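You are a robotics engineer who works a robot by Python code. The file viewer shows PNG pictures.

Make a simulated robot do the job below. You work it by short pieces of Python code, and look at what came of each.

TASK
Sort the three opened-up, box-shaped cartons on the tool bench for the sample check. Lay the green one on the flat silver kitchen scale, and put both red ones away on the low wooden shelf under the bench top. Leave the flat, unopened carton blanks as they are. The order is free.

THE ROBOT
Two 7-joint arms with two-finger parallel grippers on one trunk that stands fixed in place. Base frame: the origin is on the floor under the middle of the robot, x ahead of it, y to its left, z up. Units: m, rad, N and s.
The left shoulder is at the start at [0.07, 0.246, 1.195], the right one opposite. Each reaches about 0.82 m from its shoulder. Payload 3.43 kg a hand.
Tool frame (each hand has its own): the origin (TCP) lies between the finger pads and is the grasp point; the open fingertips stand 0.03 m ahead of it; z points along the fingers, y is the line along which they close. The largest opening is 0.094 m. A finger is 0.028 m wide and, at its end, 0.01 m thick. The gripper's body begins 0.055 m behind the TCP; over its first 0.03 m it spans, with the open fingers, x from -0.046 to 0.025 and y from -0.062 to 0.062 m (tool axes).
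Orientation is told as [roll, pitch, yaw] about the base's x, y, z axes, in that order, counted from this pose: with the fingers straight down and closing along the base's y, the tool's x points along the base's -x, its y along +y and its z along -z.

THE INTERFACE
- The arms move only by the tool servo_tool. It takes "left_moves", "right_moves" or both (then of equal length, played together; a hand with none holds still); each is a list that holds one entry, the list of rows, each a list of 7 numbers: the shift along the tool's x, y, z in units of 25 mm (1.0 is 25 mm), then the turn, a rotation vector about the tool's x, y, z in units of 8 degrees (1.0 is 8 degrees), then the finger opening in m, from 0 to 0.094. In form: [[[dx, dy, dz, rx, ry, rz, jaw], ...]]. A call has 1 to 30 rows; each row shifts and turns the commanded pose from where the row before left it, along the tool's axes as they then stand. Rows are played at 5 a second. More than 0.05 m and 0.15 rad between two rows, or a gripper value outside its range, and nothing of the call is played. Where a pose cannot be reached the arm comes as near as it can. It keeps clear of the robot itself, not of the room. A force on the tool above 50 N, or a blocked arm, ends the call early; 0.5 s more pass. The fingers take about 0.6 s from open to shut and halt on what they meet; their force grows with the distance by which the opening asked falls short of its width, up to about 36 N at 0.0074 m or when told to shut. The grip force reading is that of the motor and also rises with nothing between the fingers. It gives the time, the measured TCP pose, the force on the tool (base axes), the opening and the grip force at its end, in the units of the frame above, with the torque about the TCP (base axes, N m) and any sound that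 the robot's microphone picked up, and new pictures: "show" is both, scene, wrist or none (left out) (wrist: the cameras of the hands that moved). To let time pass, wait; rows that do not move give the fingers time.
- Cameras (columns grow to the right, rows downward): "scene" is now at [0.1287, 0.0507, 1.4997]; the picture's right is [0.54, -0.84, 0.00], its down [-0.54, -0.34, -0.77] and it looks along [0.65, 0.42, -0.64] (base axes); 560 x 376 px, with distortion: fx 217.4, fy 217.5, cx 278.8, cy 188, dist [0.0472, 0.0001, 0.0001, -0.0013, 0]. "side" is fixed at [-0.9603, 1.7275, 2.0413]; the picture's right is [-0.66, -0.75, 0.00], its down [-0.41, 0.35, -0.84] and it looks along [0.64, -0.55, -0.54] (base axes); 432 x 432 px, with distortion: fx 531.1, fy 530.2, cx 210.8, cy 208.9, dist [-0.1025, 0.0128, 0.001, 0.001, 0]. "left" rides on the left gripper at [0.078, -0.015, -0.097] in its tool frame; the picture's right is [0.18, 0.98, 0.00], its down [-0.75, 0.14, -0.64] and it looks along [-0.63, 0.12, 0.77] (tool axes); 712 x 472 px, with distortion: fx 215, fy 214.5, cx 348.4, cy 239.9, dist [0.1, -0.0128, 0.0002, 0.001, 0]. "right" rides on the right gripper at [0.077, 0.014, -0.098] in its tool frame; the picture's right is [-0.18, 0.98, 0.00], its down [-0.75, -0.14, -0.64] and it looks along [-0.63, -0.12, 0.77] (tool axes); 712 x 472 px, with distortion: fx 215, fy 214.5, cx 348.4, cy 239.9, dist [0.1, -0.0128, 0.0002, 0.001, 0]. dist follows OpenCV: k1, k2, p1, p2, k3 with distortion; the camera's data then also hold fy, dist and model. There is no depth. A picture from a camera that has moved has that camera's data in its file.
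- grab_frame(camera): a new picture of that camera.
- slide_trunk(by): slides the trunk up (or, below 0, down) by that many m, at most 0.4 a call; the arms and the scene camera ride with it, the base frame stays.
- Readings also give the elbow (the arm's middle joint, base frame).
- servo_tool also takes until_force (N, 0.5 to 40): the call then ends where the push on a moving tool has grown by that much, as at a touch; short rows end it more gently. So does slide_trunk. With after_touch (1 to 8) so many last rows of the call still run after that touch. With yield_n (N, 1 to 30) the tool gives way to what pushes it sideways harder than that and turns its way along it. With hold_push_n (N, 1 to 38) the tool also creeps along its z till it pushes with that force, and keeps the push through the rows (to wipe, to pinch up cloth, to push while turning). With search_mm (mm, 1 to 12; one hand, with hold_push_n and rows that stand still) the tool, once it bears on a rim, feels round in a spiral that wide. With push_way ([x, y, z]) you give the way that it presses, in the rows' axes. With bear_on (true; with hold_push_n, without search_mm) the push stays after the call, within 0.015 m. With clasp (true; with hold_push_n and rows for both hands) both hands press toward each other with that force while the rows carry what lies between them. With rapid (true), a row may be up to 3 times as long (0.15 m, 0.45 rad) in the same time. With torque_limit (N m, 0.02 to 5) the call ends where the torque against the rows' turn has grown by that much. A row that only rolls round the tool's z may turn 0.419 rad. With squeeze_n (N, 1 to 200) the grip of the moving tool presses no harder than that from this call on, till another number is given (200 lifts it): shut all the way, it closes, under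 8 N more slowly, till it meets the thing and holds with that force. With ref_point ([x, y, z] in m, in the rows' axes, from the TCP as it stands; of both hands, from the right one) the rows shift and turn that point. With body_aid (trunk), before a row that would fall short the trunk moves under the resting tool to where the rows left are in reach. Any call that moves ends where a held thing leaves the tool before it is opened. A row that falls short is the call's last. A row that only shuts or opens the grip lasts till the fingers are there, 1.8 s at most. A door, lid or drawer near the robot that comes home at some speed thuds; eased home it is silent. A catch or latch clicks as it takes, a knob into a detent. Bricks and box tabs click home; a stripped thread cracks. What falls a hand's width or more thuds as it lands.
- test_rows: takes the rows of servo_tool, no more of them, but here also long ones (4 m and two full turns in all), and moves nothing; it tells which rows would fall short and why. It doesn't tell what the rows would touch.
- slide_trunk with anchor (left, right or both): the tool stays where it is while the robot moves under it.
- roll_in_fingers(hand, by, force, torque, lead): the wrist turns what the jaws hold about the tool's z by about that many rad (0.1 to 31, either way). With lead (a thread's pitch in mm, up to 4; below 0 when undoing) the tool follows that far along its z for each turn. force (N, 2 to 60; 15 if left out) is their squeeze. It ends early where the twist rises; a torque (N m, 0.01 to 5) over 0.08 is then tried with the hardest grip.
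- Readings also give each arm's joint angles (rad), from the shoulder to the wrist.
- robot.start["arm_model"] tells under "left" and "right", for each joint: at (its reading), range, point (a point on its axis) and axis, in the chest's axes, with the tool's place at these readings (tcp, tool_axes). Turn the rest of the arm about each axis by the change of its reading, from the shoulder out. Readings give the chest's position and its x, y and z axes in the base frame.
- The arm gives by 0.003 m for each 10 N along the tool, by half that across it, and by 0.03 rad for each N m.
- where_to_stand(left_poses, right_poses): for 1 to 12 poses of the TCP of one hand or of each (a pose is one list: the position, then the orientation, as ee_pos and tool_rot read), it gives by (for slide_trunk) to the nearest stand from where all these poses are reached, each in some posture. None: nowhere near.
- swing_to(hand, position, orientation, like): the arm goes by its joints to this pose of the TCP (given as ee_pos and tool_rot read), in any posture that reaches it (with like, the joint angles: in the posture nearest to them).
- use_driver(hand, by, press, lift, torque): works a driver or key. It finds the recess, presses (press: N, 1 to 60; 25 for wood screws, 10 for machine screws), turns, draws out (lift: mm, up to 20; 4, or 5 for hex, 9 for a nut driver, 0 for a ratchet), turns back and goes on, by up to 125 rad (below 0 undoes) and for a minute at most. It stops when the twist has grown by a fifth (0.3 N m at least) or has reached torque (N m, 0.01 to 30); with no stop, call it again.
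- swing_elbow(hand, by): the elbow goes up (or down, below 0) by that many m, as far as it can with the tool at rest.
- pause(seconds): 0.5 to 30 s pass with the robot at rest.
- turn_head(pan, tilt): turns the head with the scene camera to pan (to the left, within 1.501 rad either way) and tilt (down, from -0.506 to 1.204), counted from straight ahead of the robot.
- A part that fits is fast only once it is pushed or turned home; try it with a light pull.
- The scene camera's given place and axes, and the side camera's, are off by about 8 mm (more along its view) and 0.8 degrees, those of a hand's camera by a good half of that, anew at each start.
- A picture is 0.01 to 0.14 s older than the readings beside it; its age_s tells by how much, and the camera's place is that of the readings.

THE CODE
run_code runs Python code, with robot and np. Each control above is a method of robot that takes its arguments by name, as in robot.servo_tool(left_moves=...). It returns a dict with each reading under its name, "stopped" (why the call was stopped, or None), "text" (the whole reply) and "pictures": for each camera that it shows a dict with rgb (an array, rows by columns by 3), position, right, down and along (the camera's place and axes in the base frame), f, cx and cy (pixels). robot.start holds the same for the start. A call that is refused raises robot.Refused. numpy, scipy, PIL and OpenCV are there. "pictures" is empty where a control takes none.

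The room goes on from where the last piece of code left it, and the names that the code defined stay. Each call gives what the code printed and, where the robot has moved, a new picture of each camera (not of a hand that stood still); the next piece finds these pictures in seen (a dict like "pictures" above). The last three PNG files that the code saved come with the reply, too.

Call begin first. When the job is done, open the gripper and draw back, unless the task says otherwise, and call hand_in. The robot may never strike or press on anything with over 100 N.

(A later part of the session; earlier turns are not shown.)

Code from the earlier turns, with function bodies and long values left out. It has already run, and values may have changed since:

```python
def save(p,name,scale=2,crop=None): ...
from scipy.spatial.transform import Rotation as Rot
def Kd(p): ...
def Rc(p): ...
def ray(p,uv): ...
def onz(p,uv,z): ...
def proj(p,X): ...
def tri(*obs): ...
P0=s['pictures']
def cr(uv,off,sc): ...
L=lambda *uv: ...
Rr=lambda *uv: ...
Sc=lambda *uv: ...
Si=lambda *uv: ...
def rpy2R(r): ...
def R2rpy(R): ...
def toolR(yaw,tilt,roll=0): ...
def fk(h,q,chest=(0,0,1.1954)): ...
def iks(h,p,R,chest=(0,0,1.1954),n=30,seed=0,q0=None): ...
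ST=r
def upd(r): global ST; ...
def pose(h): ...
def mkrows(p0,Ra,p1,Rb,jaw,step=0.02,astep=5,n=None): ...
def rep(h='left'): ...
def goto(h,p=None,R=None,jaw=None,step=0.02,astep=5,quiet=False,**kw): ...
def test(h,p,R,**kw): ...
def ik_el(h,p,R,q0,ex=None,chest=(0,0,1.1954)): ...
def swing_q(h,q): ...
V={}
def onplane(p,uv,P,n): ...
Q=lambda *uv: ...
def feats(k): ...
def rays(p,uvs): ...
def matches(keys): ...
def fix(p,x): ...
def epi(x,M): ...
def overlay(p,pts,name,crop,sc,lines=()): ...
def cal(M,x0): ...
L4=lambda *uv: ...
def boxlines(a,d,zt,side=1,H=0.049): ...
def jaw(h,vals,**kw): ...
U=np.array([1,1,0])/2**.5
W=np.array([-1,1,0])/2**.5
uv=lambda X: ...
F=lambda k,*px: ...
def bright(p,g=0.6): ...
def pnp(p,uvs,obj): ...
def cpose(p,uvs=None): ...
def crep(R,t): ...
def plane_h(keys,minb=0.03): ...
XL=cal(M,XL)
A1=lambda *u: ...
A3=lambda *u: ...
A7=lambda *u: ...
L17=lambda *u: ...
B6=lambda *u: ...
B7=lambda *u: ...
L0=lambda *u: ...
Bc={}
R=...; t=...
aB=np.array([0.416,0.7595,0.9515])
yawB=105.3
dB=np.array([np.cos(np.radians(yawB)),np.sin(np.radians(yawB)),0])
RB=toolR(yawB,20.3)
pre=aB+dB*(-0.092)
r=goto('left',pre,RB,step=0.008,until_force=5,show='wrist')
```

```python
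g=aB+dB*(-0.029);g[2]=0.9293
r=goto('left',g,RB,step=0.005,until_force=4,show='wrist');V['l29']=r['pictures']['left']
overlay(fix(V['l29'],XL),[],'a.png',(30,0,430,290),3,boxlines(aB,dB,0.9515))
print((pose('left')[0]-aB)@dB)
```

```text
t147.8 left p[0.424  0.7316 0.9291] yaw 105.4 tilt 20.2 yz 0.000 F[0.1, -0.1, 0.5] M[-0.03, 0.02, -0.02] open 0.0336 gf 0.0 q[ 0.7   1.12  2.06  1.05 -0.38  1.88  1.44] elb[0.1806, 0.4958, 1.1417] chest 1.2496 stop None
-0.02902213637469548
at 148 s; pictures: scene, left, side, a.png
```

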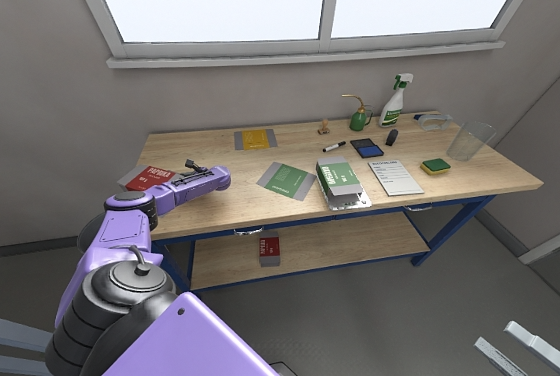

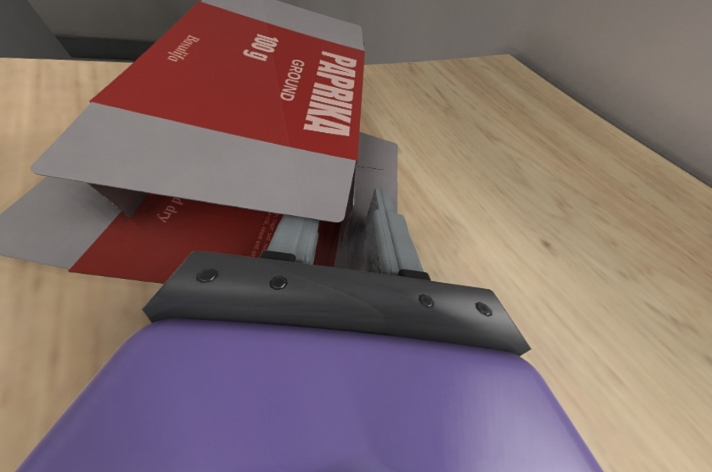

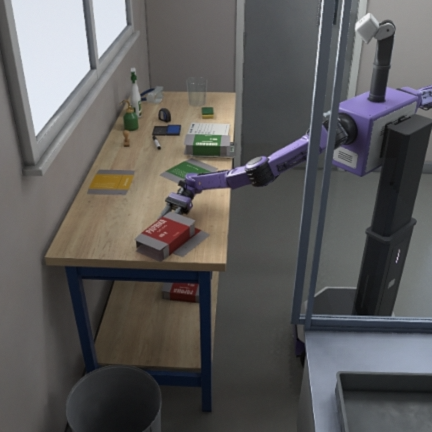

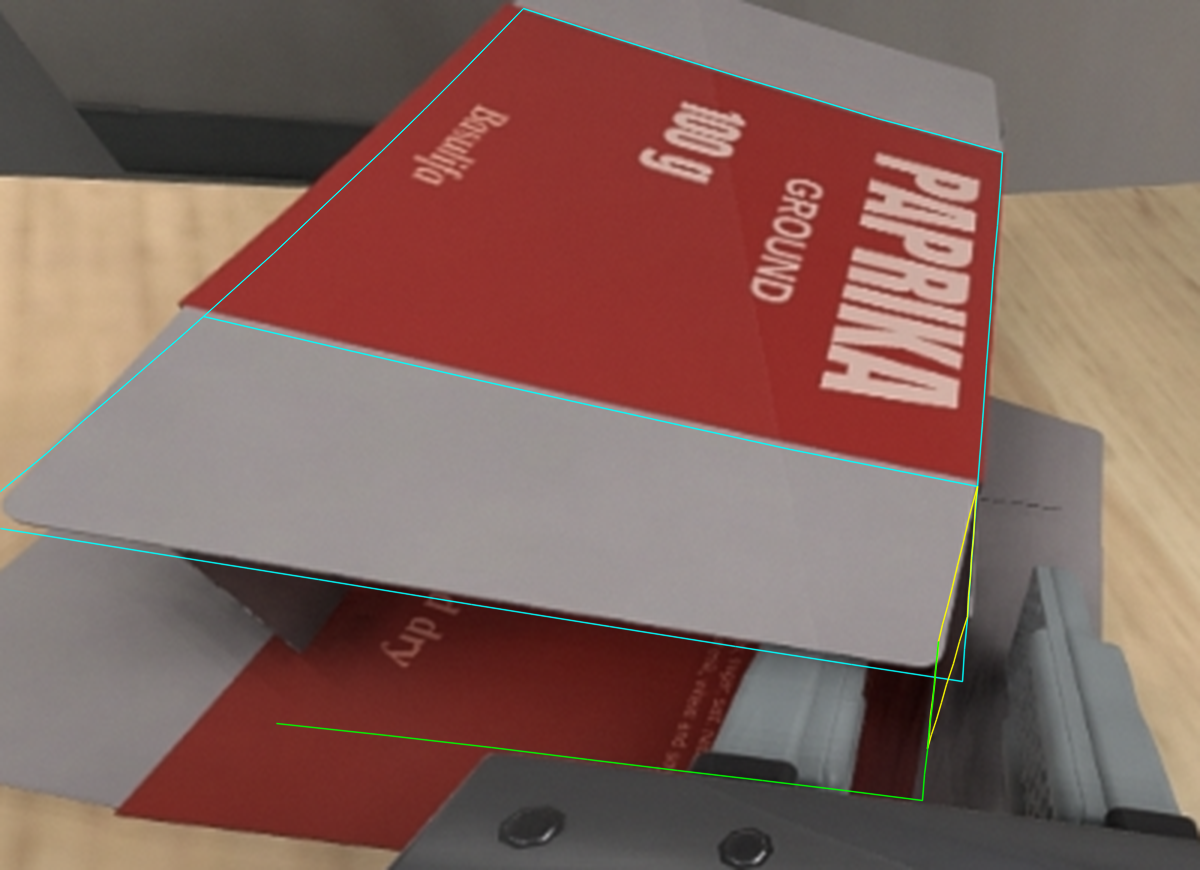

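```python
r=jaw('left',[0.024,0.016,0.01,0.005,0,0,0],show='wrist');V['l30']=r['pictures']['left']
gB,RgB=pose('left')
r=goto('left',gB+[0,0,0.015],RgB,step=0.003,until_force=6,show='wrist');V['l31']=r['pictures']['left']
bl=[Bc['blank nL'],Bc['blank fL'],Bc['blank fR'],Bc['blank nL']+Bc['blank fR']-Bc['blank fL'],Bc['blank nL']]
bl=[np.r_[x[:2],0.901] for x in bl]
overlay(fix(V['l30'],XL),[],'a.png',(0,0,430,300),3,[(bl,(0,255,0))])
overlay(fix(V['l31'],XL),[],'b.png',(0,0,430,300),3,[(bl,(0,255,0))])
```

```text
t150.2 left p[0.4238 0.7313 0.9288] yaw 105.4 tilt 20.7 yz 0.002 F[1.1, -0.4, 0.2] M[0.01, -0.01, 0.01] open 0.0033 gf 36.1 q[ 0.69  1.12  2.07  1.06 -0.37  1.88  1.44] elb[0.1738, 0.4941, 1.1414] chest 1.2496 stop None
t151.9 left p[0.423  0.7304 0.9451] yaw 105.3 tilt 20.7 yz 0.002 F[-0.3, 0.1, -0.8] M[0.01, -0.03, 0.02] open 0.0033 gf 35.9 q[ 0.71  1.16  2.06  1.11 -0.37  1.91  1.41] elb[0.1718, 0.5017, 1.1554] chest 1.2496 stop None
at 152 s; pictures: scene, left, side, a.png, b.png
```

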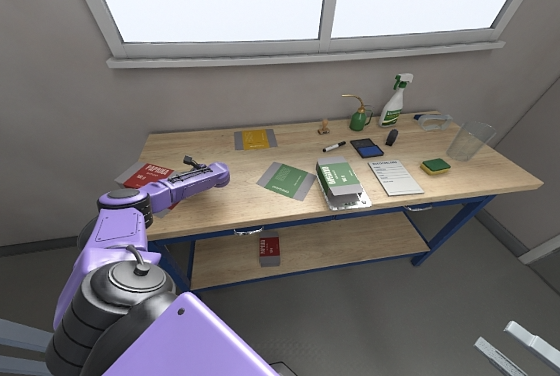

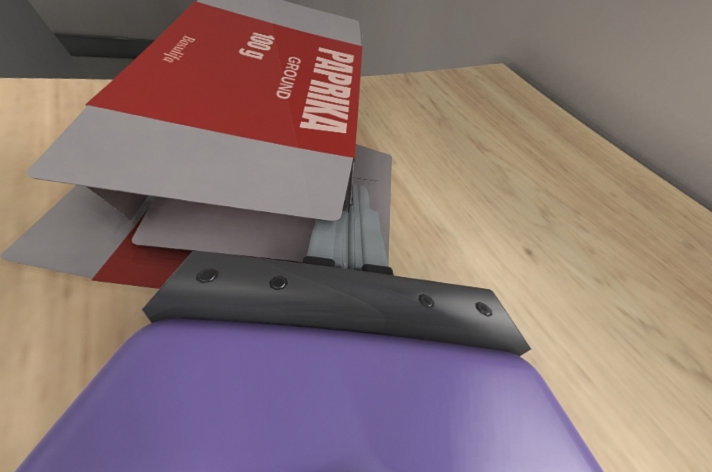

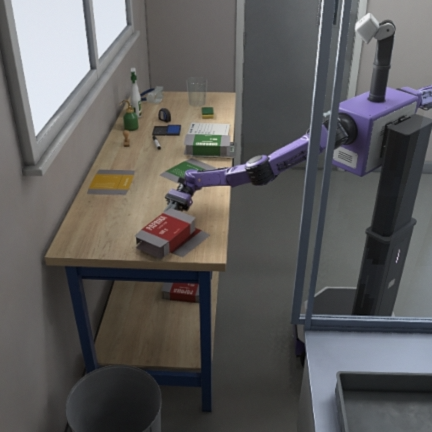

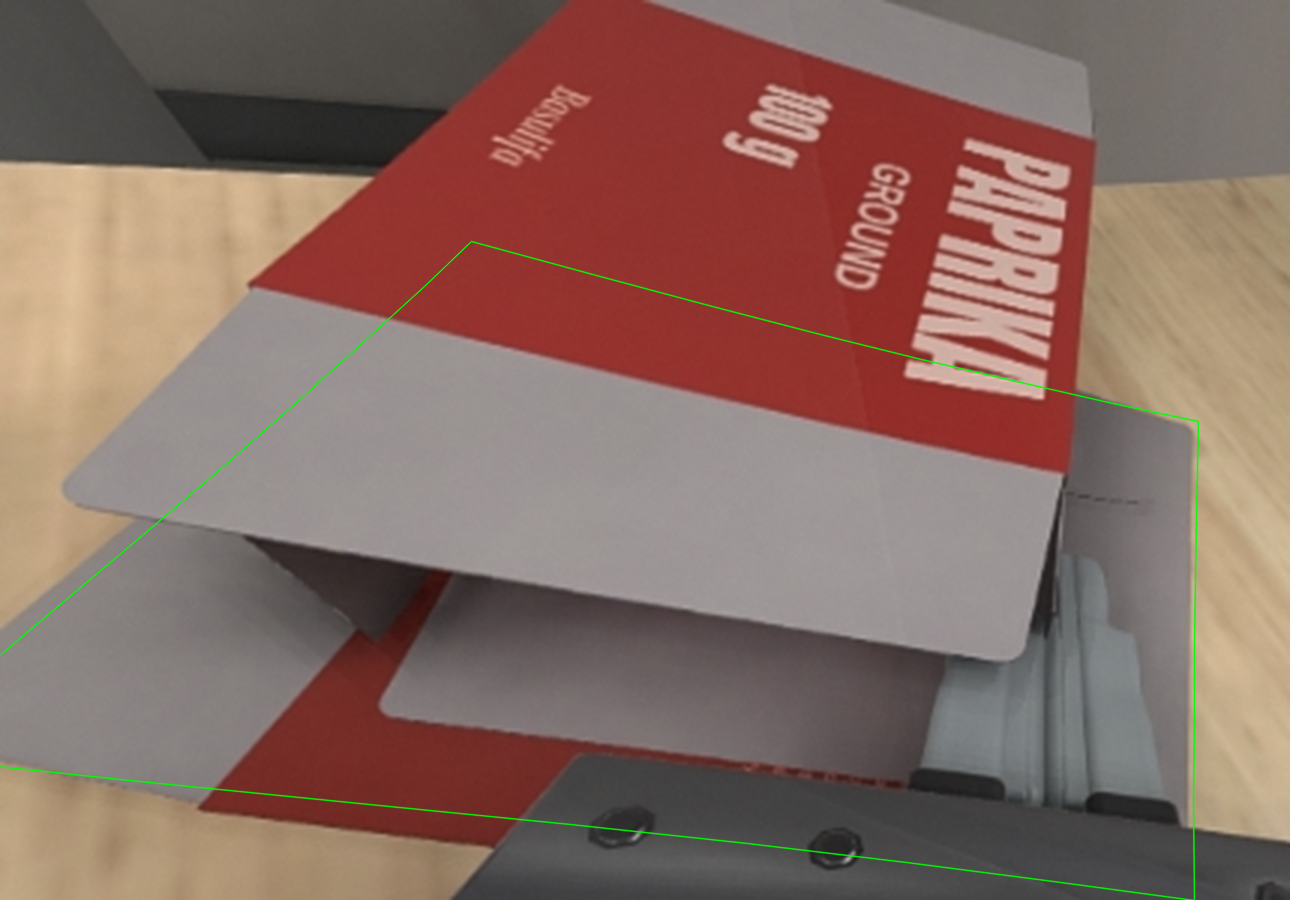

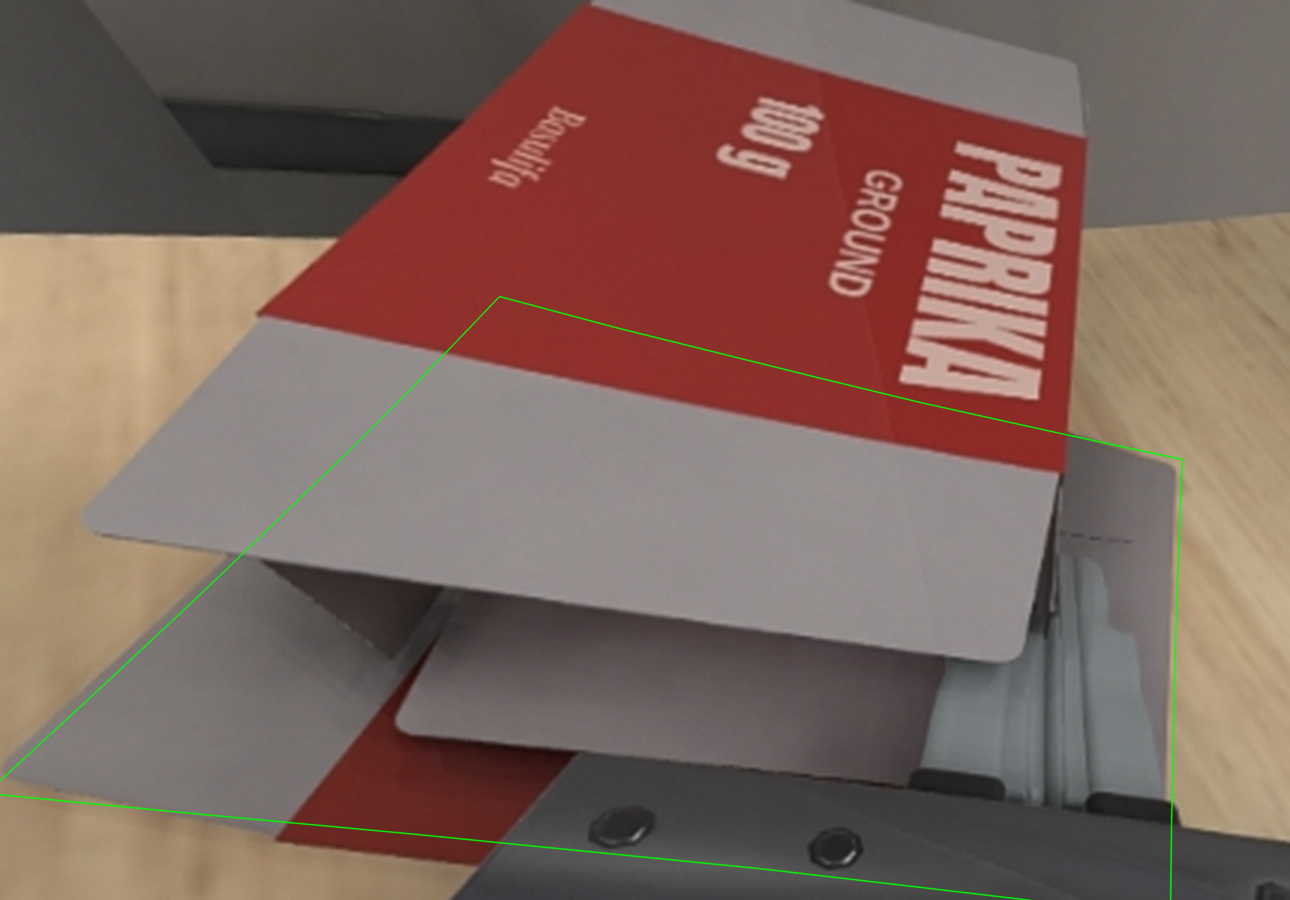

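```python
goto('left',gB+[0,0,0.06],RgB,step=0.008)
goto('left',(0.46,0.66,1.04),toolR(90,5),step=0.012,astep=2.5)
test('left',(0.50,0.42,1.05),toolR(35,5))
goto('left',(0.50,0.42,1.05),toolR(35,5),step=0.014,astep=3)
```

```text
t153.6 left p[0.4258 0.7334 0.9887] yaw 105.3 tilt 20.8 yz 0.003 F[-0.5, -0.1, -1.0] M[0.01, -0.02, 0.02] open 0.0033 gf 35.4 q[ 0.77  1.24  2.05  1.22 -0.37  1.99  1.32] elb[0.1645, 0.511, 1.174] chest 1.2496 stop None
t155.9 left p[0.4597 0.659  1.0402] yaw 90.1 tilt 4.9 yz -0.004 F[0.8, 0.5, -0.5] M[-0.06, -0.03, -0.06] open 0.0033 gf 36.0 q[ 0.79  1.29  1.96  1.54 -0.81  2.21  1.19] elb[0.1529, 0.5178, 1.1808] chest 1.2518 stop None
every row is in reach
t160.1 left p[0.5004 0.4191 1.0479] yaw 35.1 tilt 5.1 yz -0.003 F[-0.3, 0.4, -0.1] M[0.0, -0.01, 0.01] open 0.0033 gf 35.8 q[ 0.77  1.41  1.8   2.21 -0.94  1.75  1.39] elb[0.127, 0.5277, 1.1974] chest 1.2463 stop None
at 160 s; pictures: scene, left, side
```

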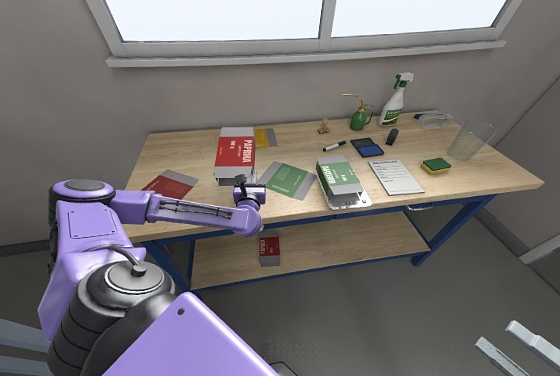

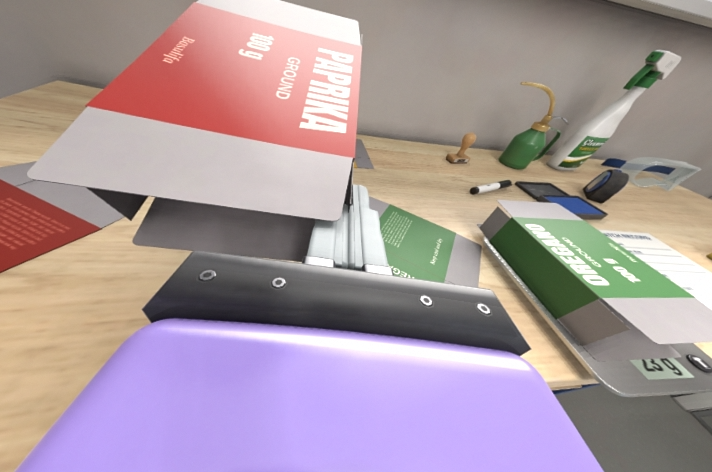

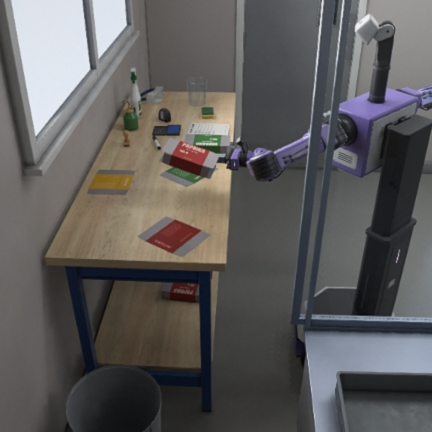

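```python
V['l32']=seen['left']
test('left',(0.485,0.22,1.05),toolR(0,5))
goto('left',(0.485,0.22,1.05),toolR(0,5),step=0.016,astep=3)
test('left',(0.435,0.02,1.02),toolR(-20,5))
goto('left',(0.435,0.02,1.02),toolR(-20,5),step=0.016,astep=3)
print('elbow',uv(np.array(ST['left_elbow'])))
```

```text
every row is in reach
t163.2 left p[0.4854 0.2194 1.0502] yaw -0.0 tilt 5.0 yz -0.005 F[-0.5, 0.7, -0.4] M[0.0, 0.04, -0.02] open 0.0033 gf 35.8 q[ 0.74  1.24  1.73  2.38 -1.05  1.4   1.39] elb[0.153, 0.5123, 1.1616] chest 1.2485 stop None
every row is in reach
t166.3 left p[0.4337 0.0193 1.0212] yaw -20.1 tilt 4.9 yz 0.000 F[0.5, -0.5, -0.4] M[0.01, 0.04, 0.03] open 0.0033 gf 36.1 q[ 0.66  0.73  1.62  2.25 -1.18  1.36  1.17] elb[0.2184, 0.4167, 1.0655] chest 1.2495 stop None
elbow [0.449 0.14  1.066]
at 166 s; pictures: scene, left, side
```

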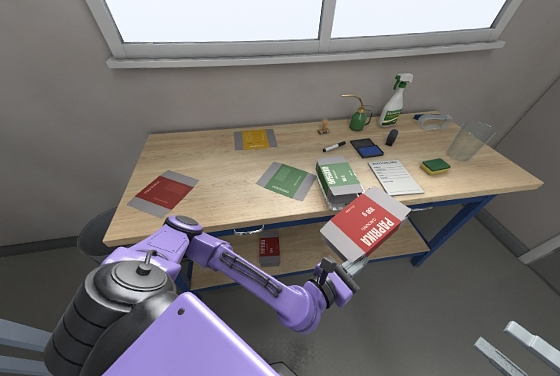

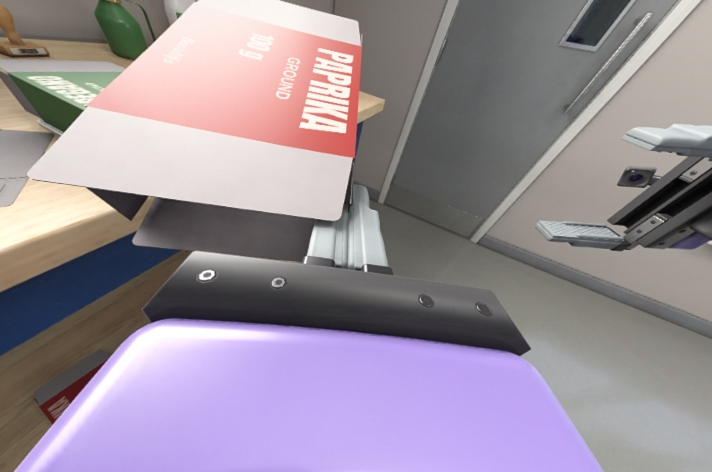

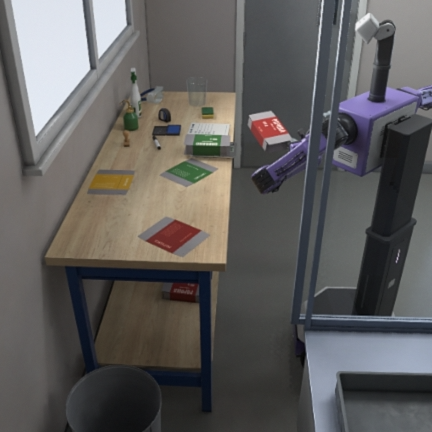

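```python
upd(robot.slide_trunk(by=-0.3));rep()
upd(robot.slide_trunk(by=-0.27));rep()
pB=0.715*U+0.02*W
test('left',(0.52,0.26,0.43),toolR(15,5))
goto('left',(0.52,0.26,0.43),toolR(15,5),step=0.016,astep=3)
test('left',pB+[0,0,0.38],toolR(45,8))
goto('left',pB+[0,0,0.38],toolR(45,8),step=0.014,astep=3)
print('elbow',uv(np.array(ST['left_elbow'])))
```

```text
t170.7 left p[0.4352 0.0222 0.7216] yaw -20.0 tilt 4.8 yz 0.001 F[0.7, -0.4, 0.6] M[-0.01, 0.05, -0.02] open 0.0033 gf 36.1 q[ 0.65  0.74  1.63  2.25 -1.18  1.36  1.17] elb[0.2104, 0.4177, 0.7643] chest 0.952 stop None
t174.7 left p[0.4345 0.021  0.4504] yaw -20.0 tilt 4.8 yz 0.000 F[0.1, -0.2, -0.5] M[-0.01, -0.01, 0.0] open 0.0033 gf 36.2 q[ 0.65  0.73  1.63  2.24 -1.18  1.36  1.17] elb[0.214, 0.4176, 0.4963] chest 0.6839 stop None
every row is in reach
t178.5 left p[0.5192 0.2611 0.4283] yaw 15.0 tilt 5.2 yz 0.006 F[0.0, -0.7, 0.0] M[-0.03, 0.0, 0.03] open 0.0033 gf 36.3 q[ 0.64  1.07  1.8   2.13 -1.14  1.62  1.34] elb[0.1742, 0.4851, 0.5487] chest 0.6802 stop None
every row is in reach
t182.9 left p[0.4921 0.5183 0.3819] yaw 44.9 tilt 8.0 yz -0.001 F[0.1, -1.0, 0.4] M[-0.07, 0.01, -0.01] open 0.0033 gf 36.1 q[ 0.58  1.35  1.84  1.87 -0.92  1.63  1.67] elb[0.1269, 0.5217, 0.6071] chest 0.6813 stop None
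elbow [0.459 0.279 0.607]
at 183 s; pictures: scene, right, left, side
```

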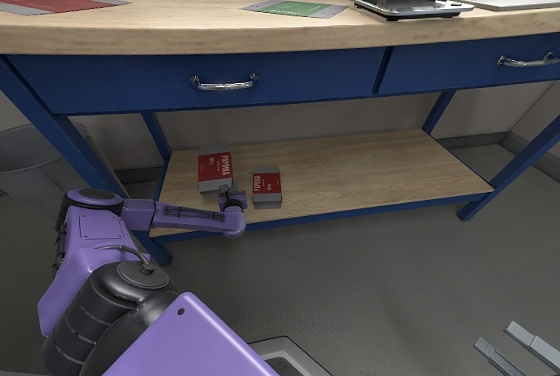

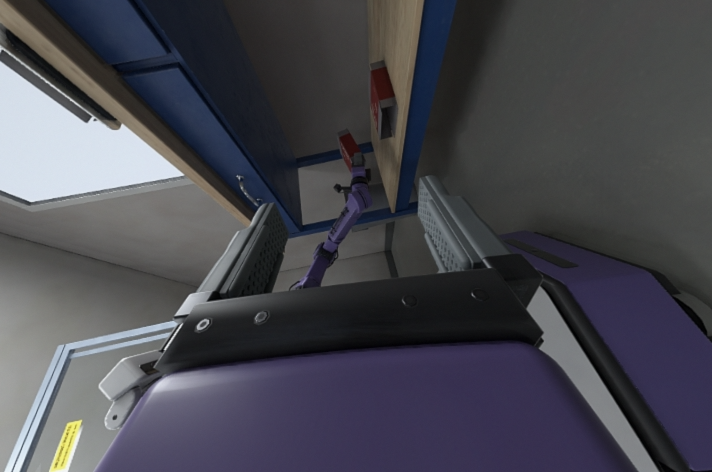

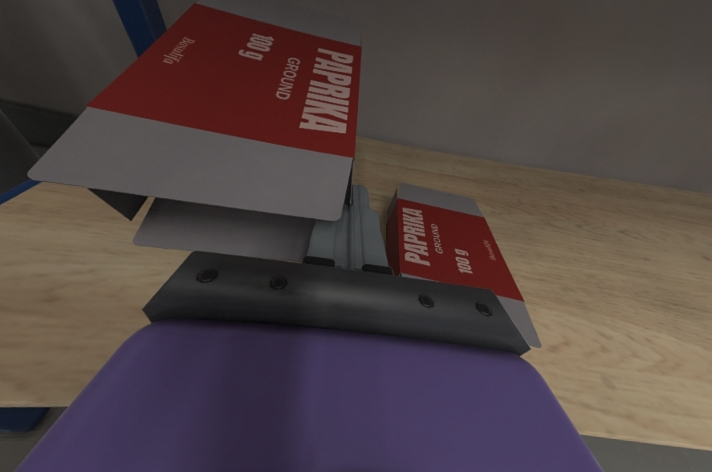

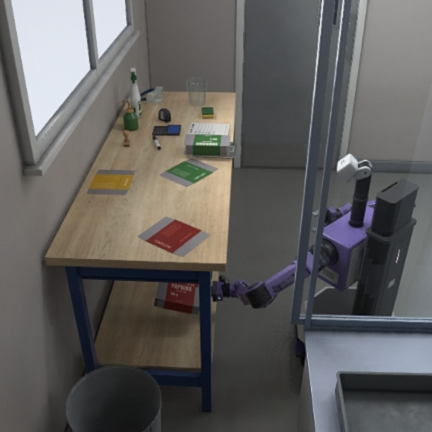

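```python
V['l33']=seen['left']
save(bright(V['l33']),'a.png',3,(0,0,430,300))
R,t=pnp(fix(V['l33'],XL),[(354.5,157),(361.5,45.5),(195,3.5),(86,106),(131,220)],[(0,0,0),(.13,0,0),(.13,.123,0),(0,.123,0),(-.031,.123,-.047)]);crep(R,t)
pT,RT=pose('left')
Rc_t=Rot.from_euler('z',44,degrees=True).as_matrix()
cen=np.array((.065,.0615,-.05));dR=Rc_t@R.T
c_t=0.812*U+0.09*W+[0,0,0.249]
p_t=c_t+dR@(pT-(R@cen+t));R_t=dR@RT;print(uv(p_t),np.degrees(np.arcsin(-R_t[2,2])),R_t[2,1])
```

```text
err 1.8671357935382957
[0.5071 0.5375 0.4147] yaw 45.5 pitch -12.1 roll 1.8
far bottom R [0.919 0.022 0.402]
far bottom L [0.919 0.141 0.398]
near bottom R [0.706 0.02  0.357]
near bottom L [0.706 0.139 0.353]
TCP in carton [-0.0305 -0.0018 -0.0271] tip [-0.0023 -0.0018 -0.0374]
[0.715 0.028 0.272] 20.075655422988675 -0.03137952025204878
at 183 s; pictures: a.png
```

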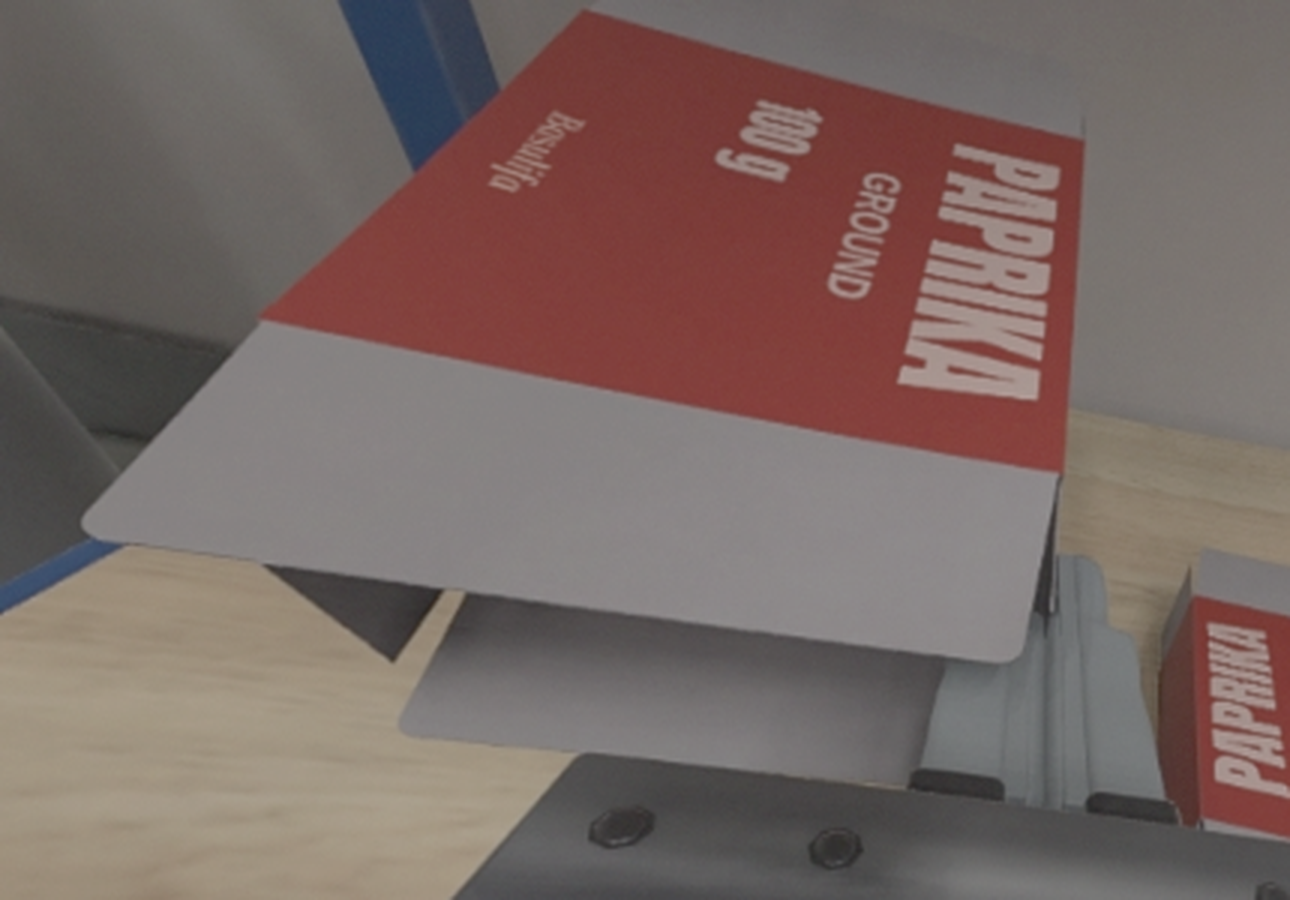

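```python
R_t=toolR(44,20.5,0)@Rot.from_euler('z',0,degrees=True).as_matrix()
R_t=Rot.from_rotvec(Rc_t[:,0]*np.radians(1.2)).as_matrix()@R_t
pB=0.715*U+0.028*W
goto('left',pB+[0,0,0.33],toolR(44,14),step=0.01,astep=2)
goto('left',pB+[0,0,0.293],R_t,step=0.006,astep=1.5,until_force=4)
r=goto('left',pB+[0,0,0.273],R_t,step=0.0015,until_force=2.5,show='wrist');V['l34']=r['pictures']['left']
save(bright(V['l34']),'a.png',2,(0,0,712,320))
```

```text
t184.7 left p[0.4858 0.527  0.3304] yaw 43.9 tilt 13.9 yz 0.000 F[0.5, -1.0, 0.1] M[0.01, 0.0, 0.0] open 0.0033 gf 36.0 q[ 0.56  1.31  1.78  1.77 -0.84  1.5   1.78] elb[0.1303, 0.5166, 0.5946] chest 0.6813 stop None
t186.8 left p[0.4852 0.525  0.2938] yaw 44.5 tilt 20.5 yz -0.020 F[-0.1, 0.3, 0.1] M[-0.02, 0.01, 0.0] open 0.0033 gf 35.7 q[ 0.52  1.26  1.82  1.7  -0.72  1.39  1.77] elb[0.1334, 0.5152, 0.5829] chest 0.6791 stop None
t190.3 left p[0.4861 0.5257 0.2739] yaw 44.5 tilt 20.5 yz -0.020 F[-0.4, 1.0, 0.9] M[-0.06, 0.01, 0.0] open 0.0033 gf 36.3 q[ 0.52  1.21  1.8   1.63 -0.74  1.38  1.81] elb[0.1362, 0.5077, 0.5719] chest 0.679 stop stopped in row 14 (left hand): the force on the tool changed by as much as was asked; the commanded pose now lies on the row's line, as far along as the tool got
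at 190 s; pictures: scene, left, side, a.png
```

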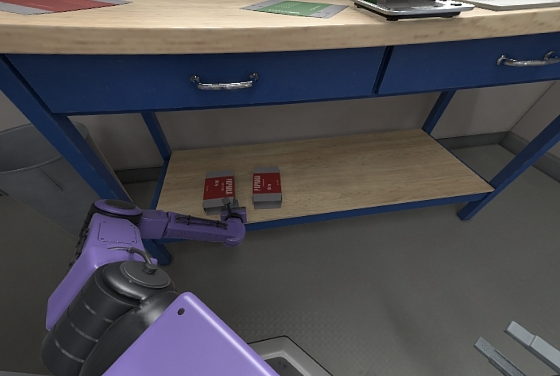

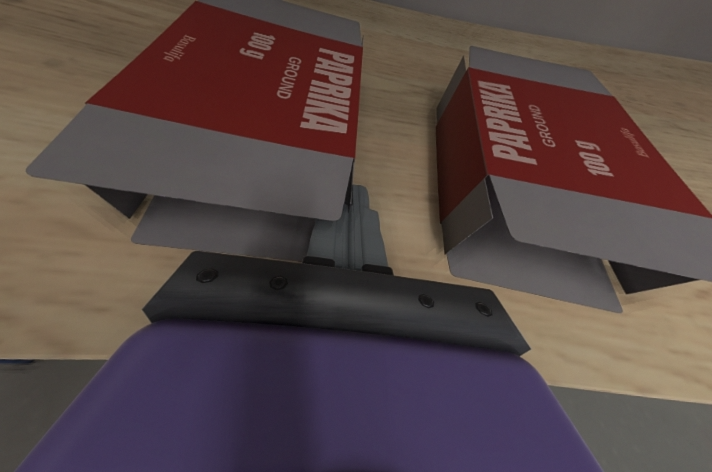

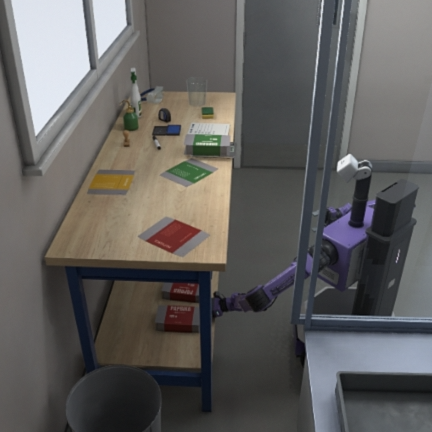

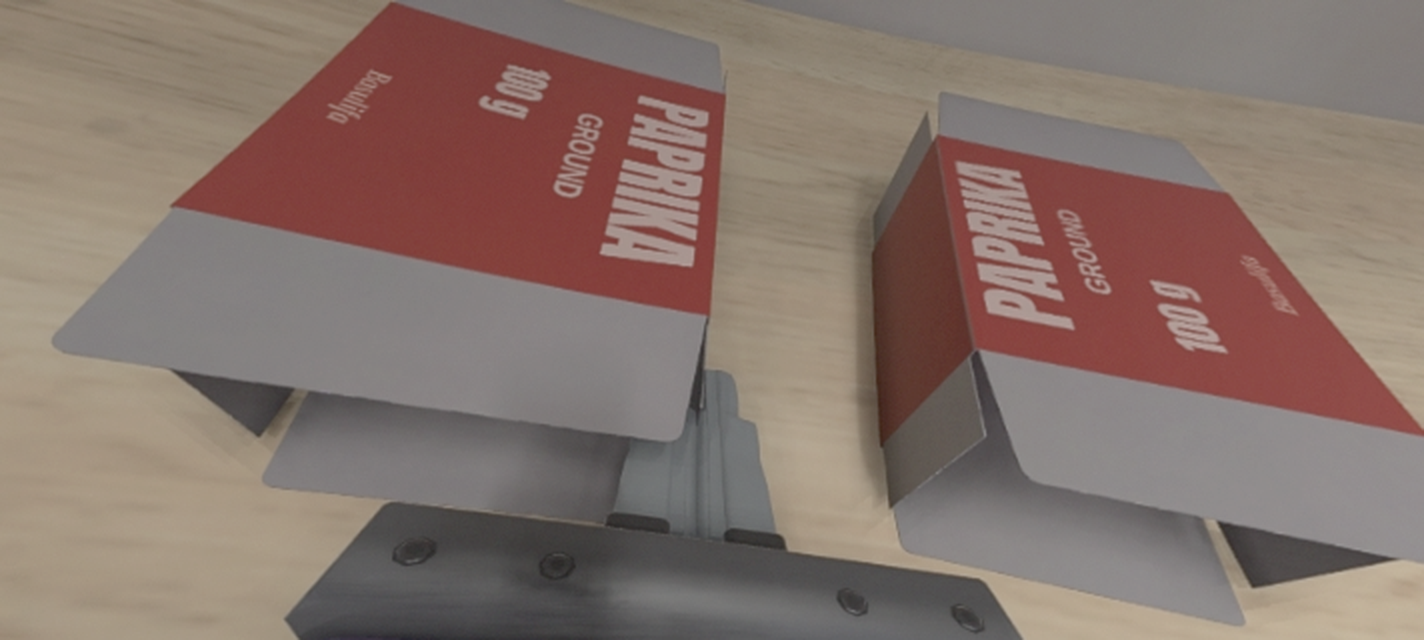

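```python
jaw('left',[0.006,0.01,0.014,0.02,0.026,0.026])
p,R=pose('left');dz=Rc_t[:,0]
goto('left',p-0.065*dz+[0,0,0.012],R,step=0.006)
goto('left',(0.46,0.40,0.40),toolR(42,20),jaw=0.094,step=0.015)
V['l35']=robot.grab_frame(camera='left')['pictures']['left']
save(bright(V['l35']),'a.png',2,(0,0,712,330))
```

```text
t191.8 left p[0.4861 0.5256 0.2734] yaw 44.5 tilt 20.5 yz -0.020 F[0.4, -0.1, 0.3] M[-0.03, 0.02, -0.01] open 0.0259 gf 0.2 q[ 0.52  1.21  1.8   1.63 -0.74  1.38  1.81] elb[0.1362, 0.5077, 0.5719] chest 0.6791 stop None
t194.7 left p[0.4398 0.4802 0.2839] yaw 44.5 tilt 20.5 yz -0.020 F[-0.2, 0.1, 0.3] M[-0.01, -0.01, 0.0] open 0.0259 gf 0.1 q[ 0.49  1.27  1.74  1.86 -0.85  1.61  1.74] elb[0.1261, 0.5171, 0.5832] chest 0.6791 stop None
t197.1 left p[0.4606 0.3999 0.4017] yaw 42.1 tilt 20.2 yz -0.002 F[-0.8, 0.1, 0.7] M[-0.01, -0.01, 0.02] open 0.0939 gf 0.0 q[ 0.61  1.31  1.86  2.2  -0.83  1.9   1.35] elb[0.1348, 0.5183, 0.6038] chest 0.6812 stop None
at 197 s; pictures: scene, left, side, a.png
```

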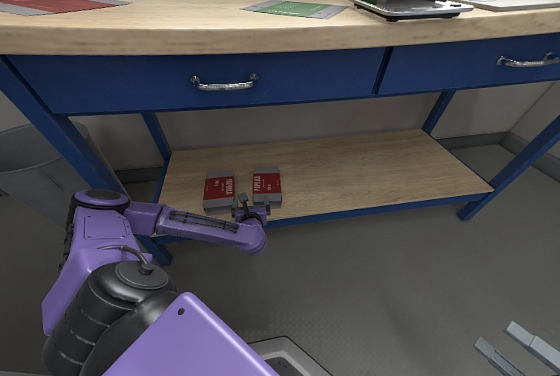

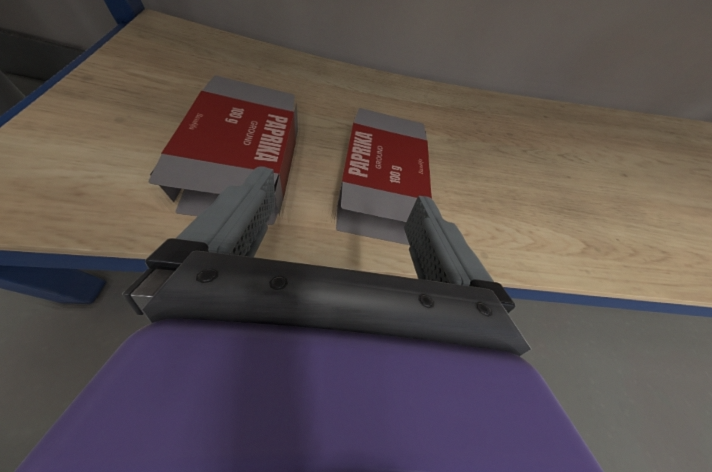

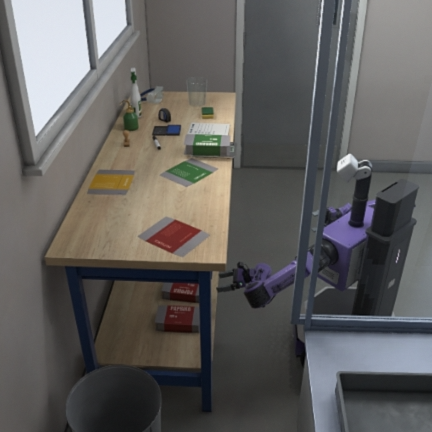

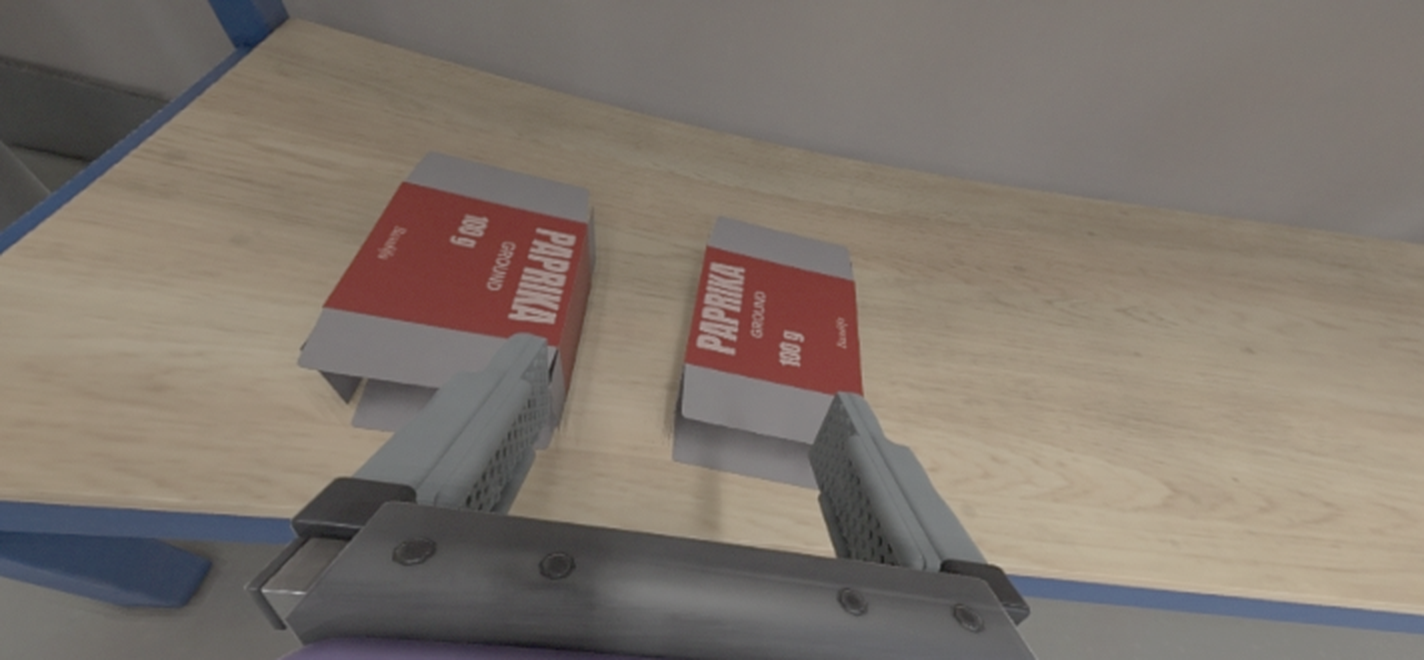

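```python
goto('left',(0.46,0.08,0.45),toolR(-10,20),step=0.025)
eu=np.array(ST['left_elbow'])@U;print('elbow u',eu)
if eu>0.455:
    upd(robot.swing_elbow(hand='left',by=-0.04));eu=np.array(ST['left_elbow'])@U;print('elbow u',eu)
if eu<0.465:
    upd(robot.slide_trunk(by=0.3));rep()
    upd(robot.slide_trunk(by=0.27));rep()
    upd(robot.turn_head(pan=0.55,tilt=0.8))
    upd(robot.pause(seconds=1.0))
    sc=robot.grab_frame(camera='scene')['pictures']['scene'];sd=robot.grab_frame(camera='side')['pictures']['side'];lf=robot.grab_frame(camera='left')['pictures']['left']
    save(np.vstack([V['s2']['rgb'][50:300,80:540],sc['rgb'][50:300,80:540]]),'a.png',2.5)
    save(np.hstack([P0['side']['rgb'][55:380,35:250],sd['rgb'][55:380,35:250]]),'b.png',3)
    save(lf,'c.png',3,(60,0,420,200))
```

```text
t200.2 left p[0.4584 0.0799 0.4478] yaw -9.7 tilt 20.1 yz -0.002 F[0.7, -0.5, 0.5] M[0.03, -0.01, -0.01] open 0.0939 gf 0.1 q[ 0.75  0.83  1.72  2.33 -0.8   1.56  0.98] elb[0.2219, 0.4385, 0.5232] chest 0.6794 stop None
elbow u 0.46697331829559596
elbow u 0.42447620074628445
t205.3 left p[0.4602 0.0805 0.7464] yaw -9.9 tilt 20.0 yz -0.000 F[-0.8, -1.0, 0.4] M[0.03, 0.04, -0.01] open 0.0939 gf 0.1 q[ 0.43  0.76  2.02  2.33 -0.83  1.46  0.82] elb[0.1759, 0.4244, 0.7751] chest 0.9789 stop None
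t209.1 left p[0.4611 0.08   1.0178] yaw -10.0 tilt 20.0 yz 0.000 F[-0.7, 0.5, 0.2] M[-0.05, -0.03, -0.01] open 0.0939 gf 0.2 q[ 0.43  0.76  2.01  2.33 -0.83  1.45  0.82] elb[0.177, 0.4261, 1.0436] chest 1.25 stop None
at 211 s; pictures: scene, right, left, side, a.png, b.png, c.png
```

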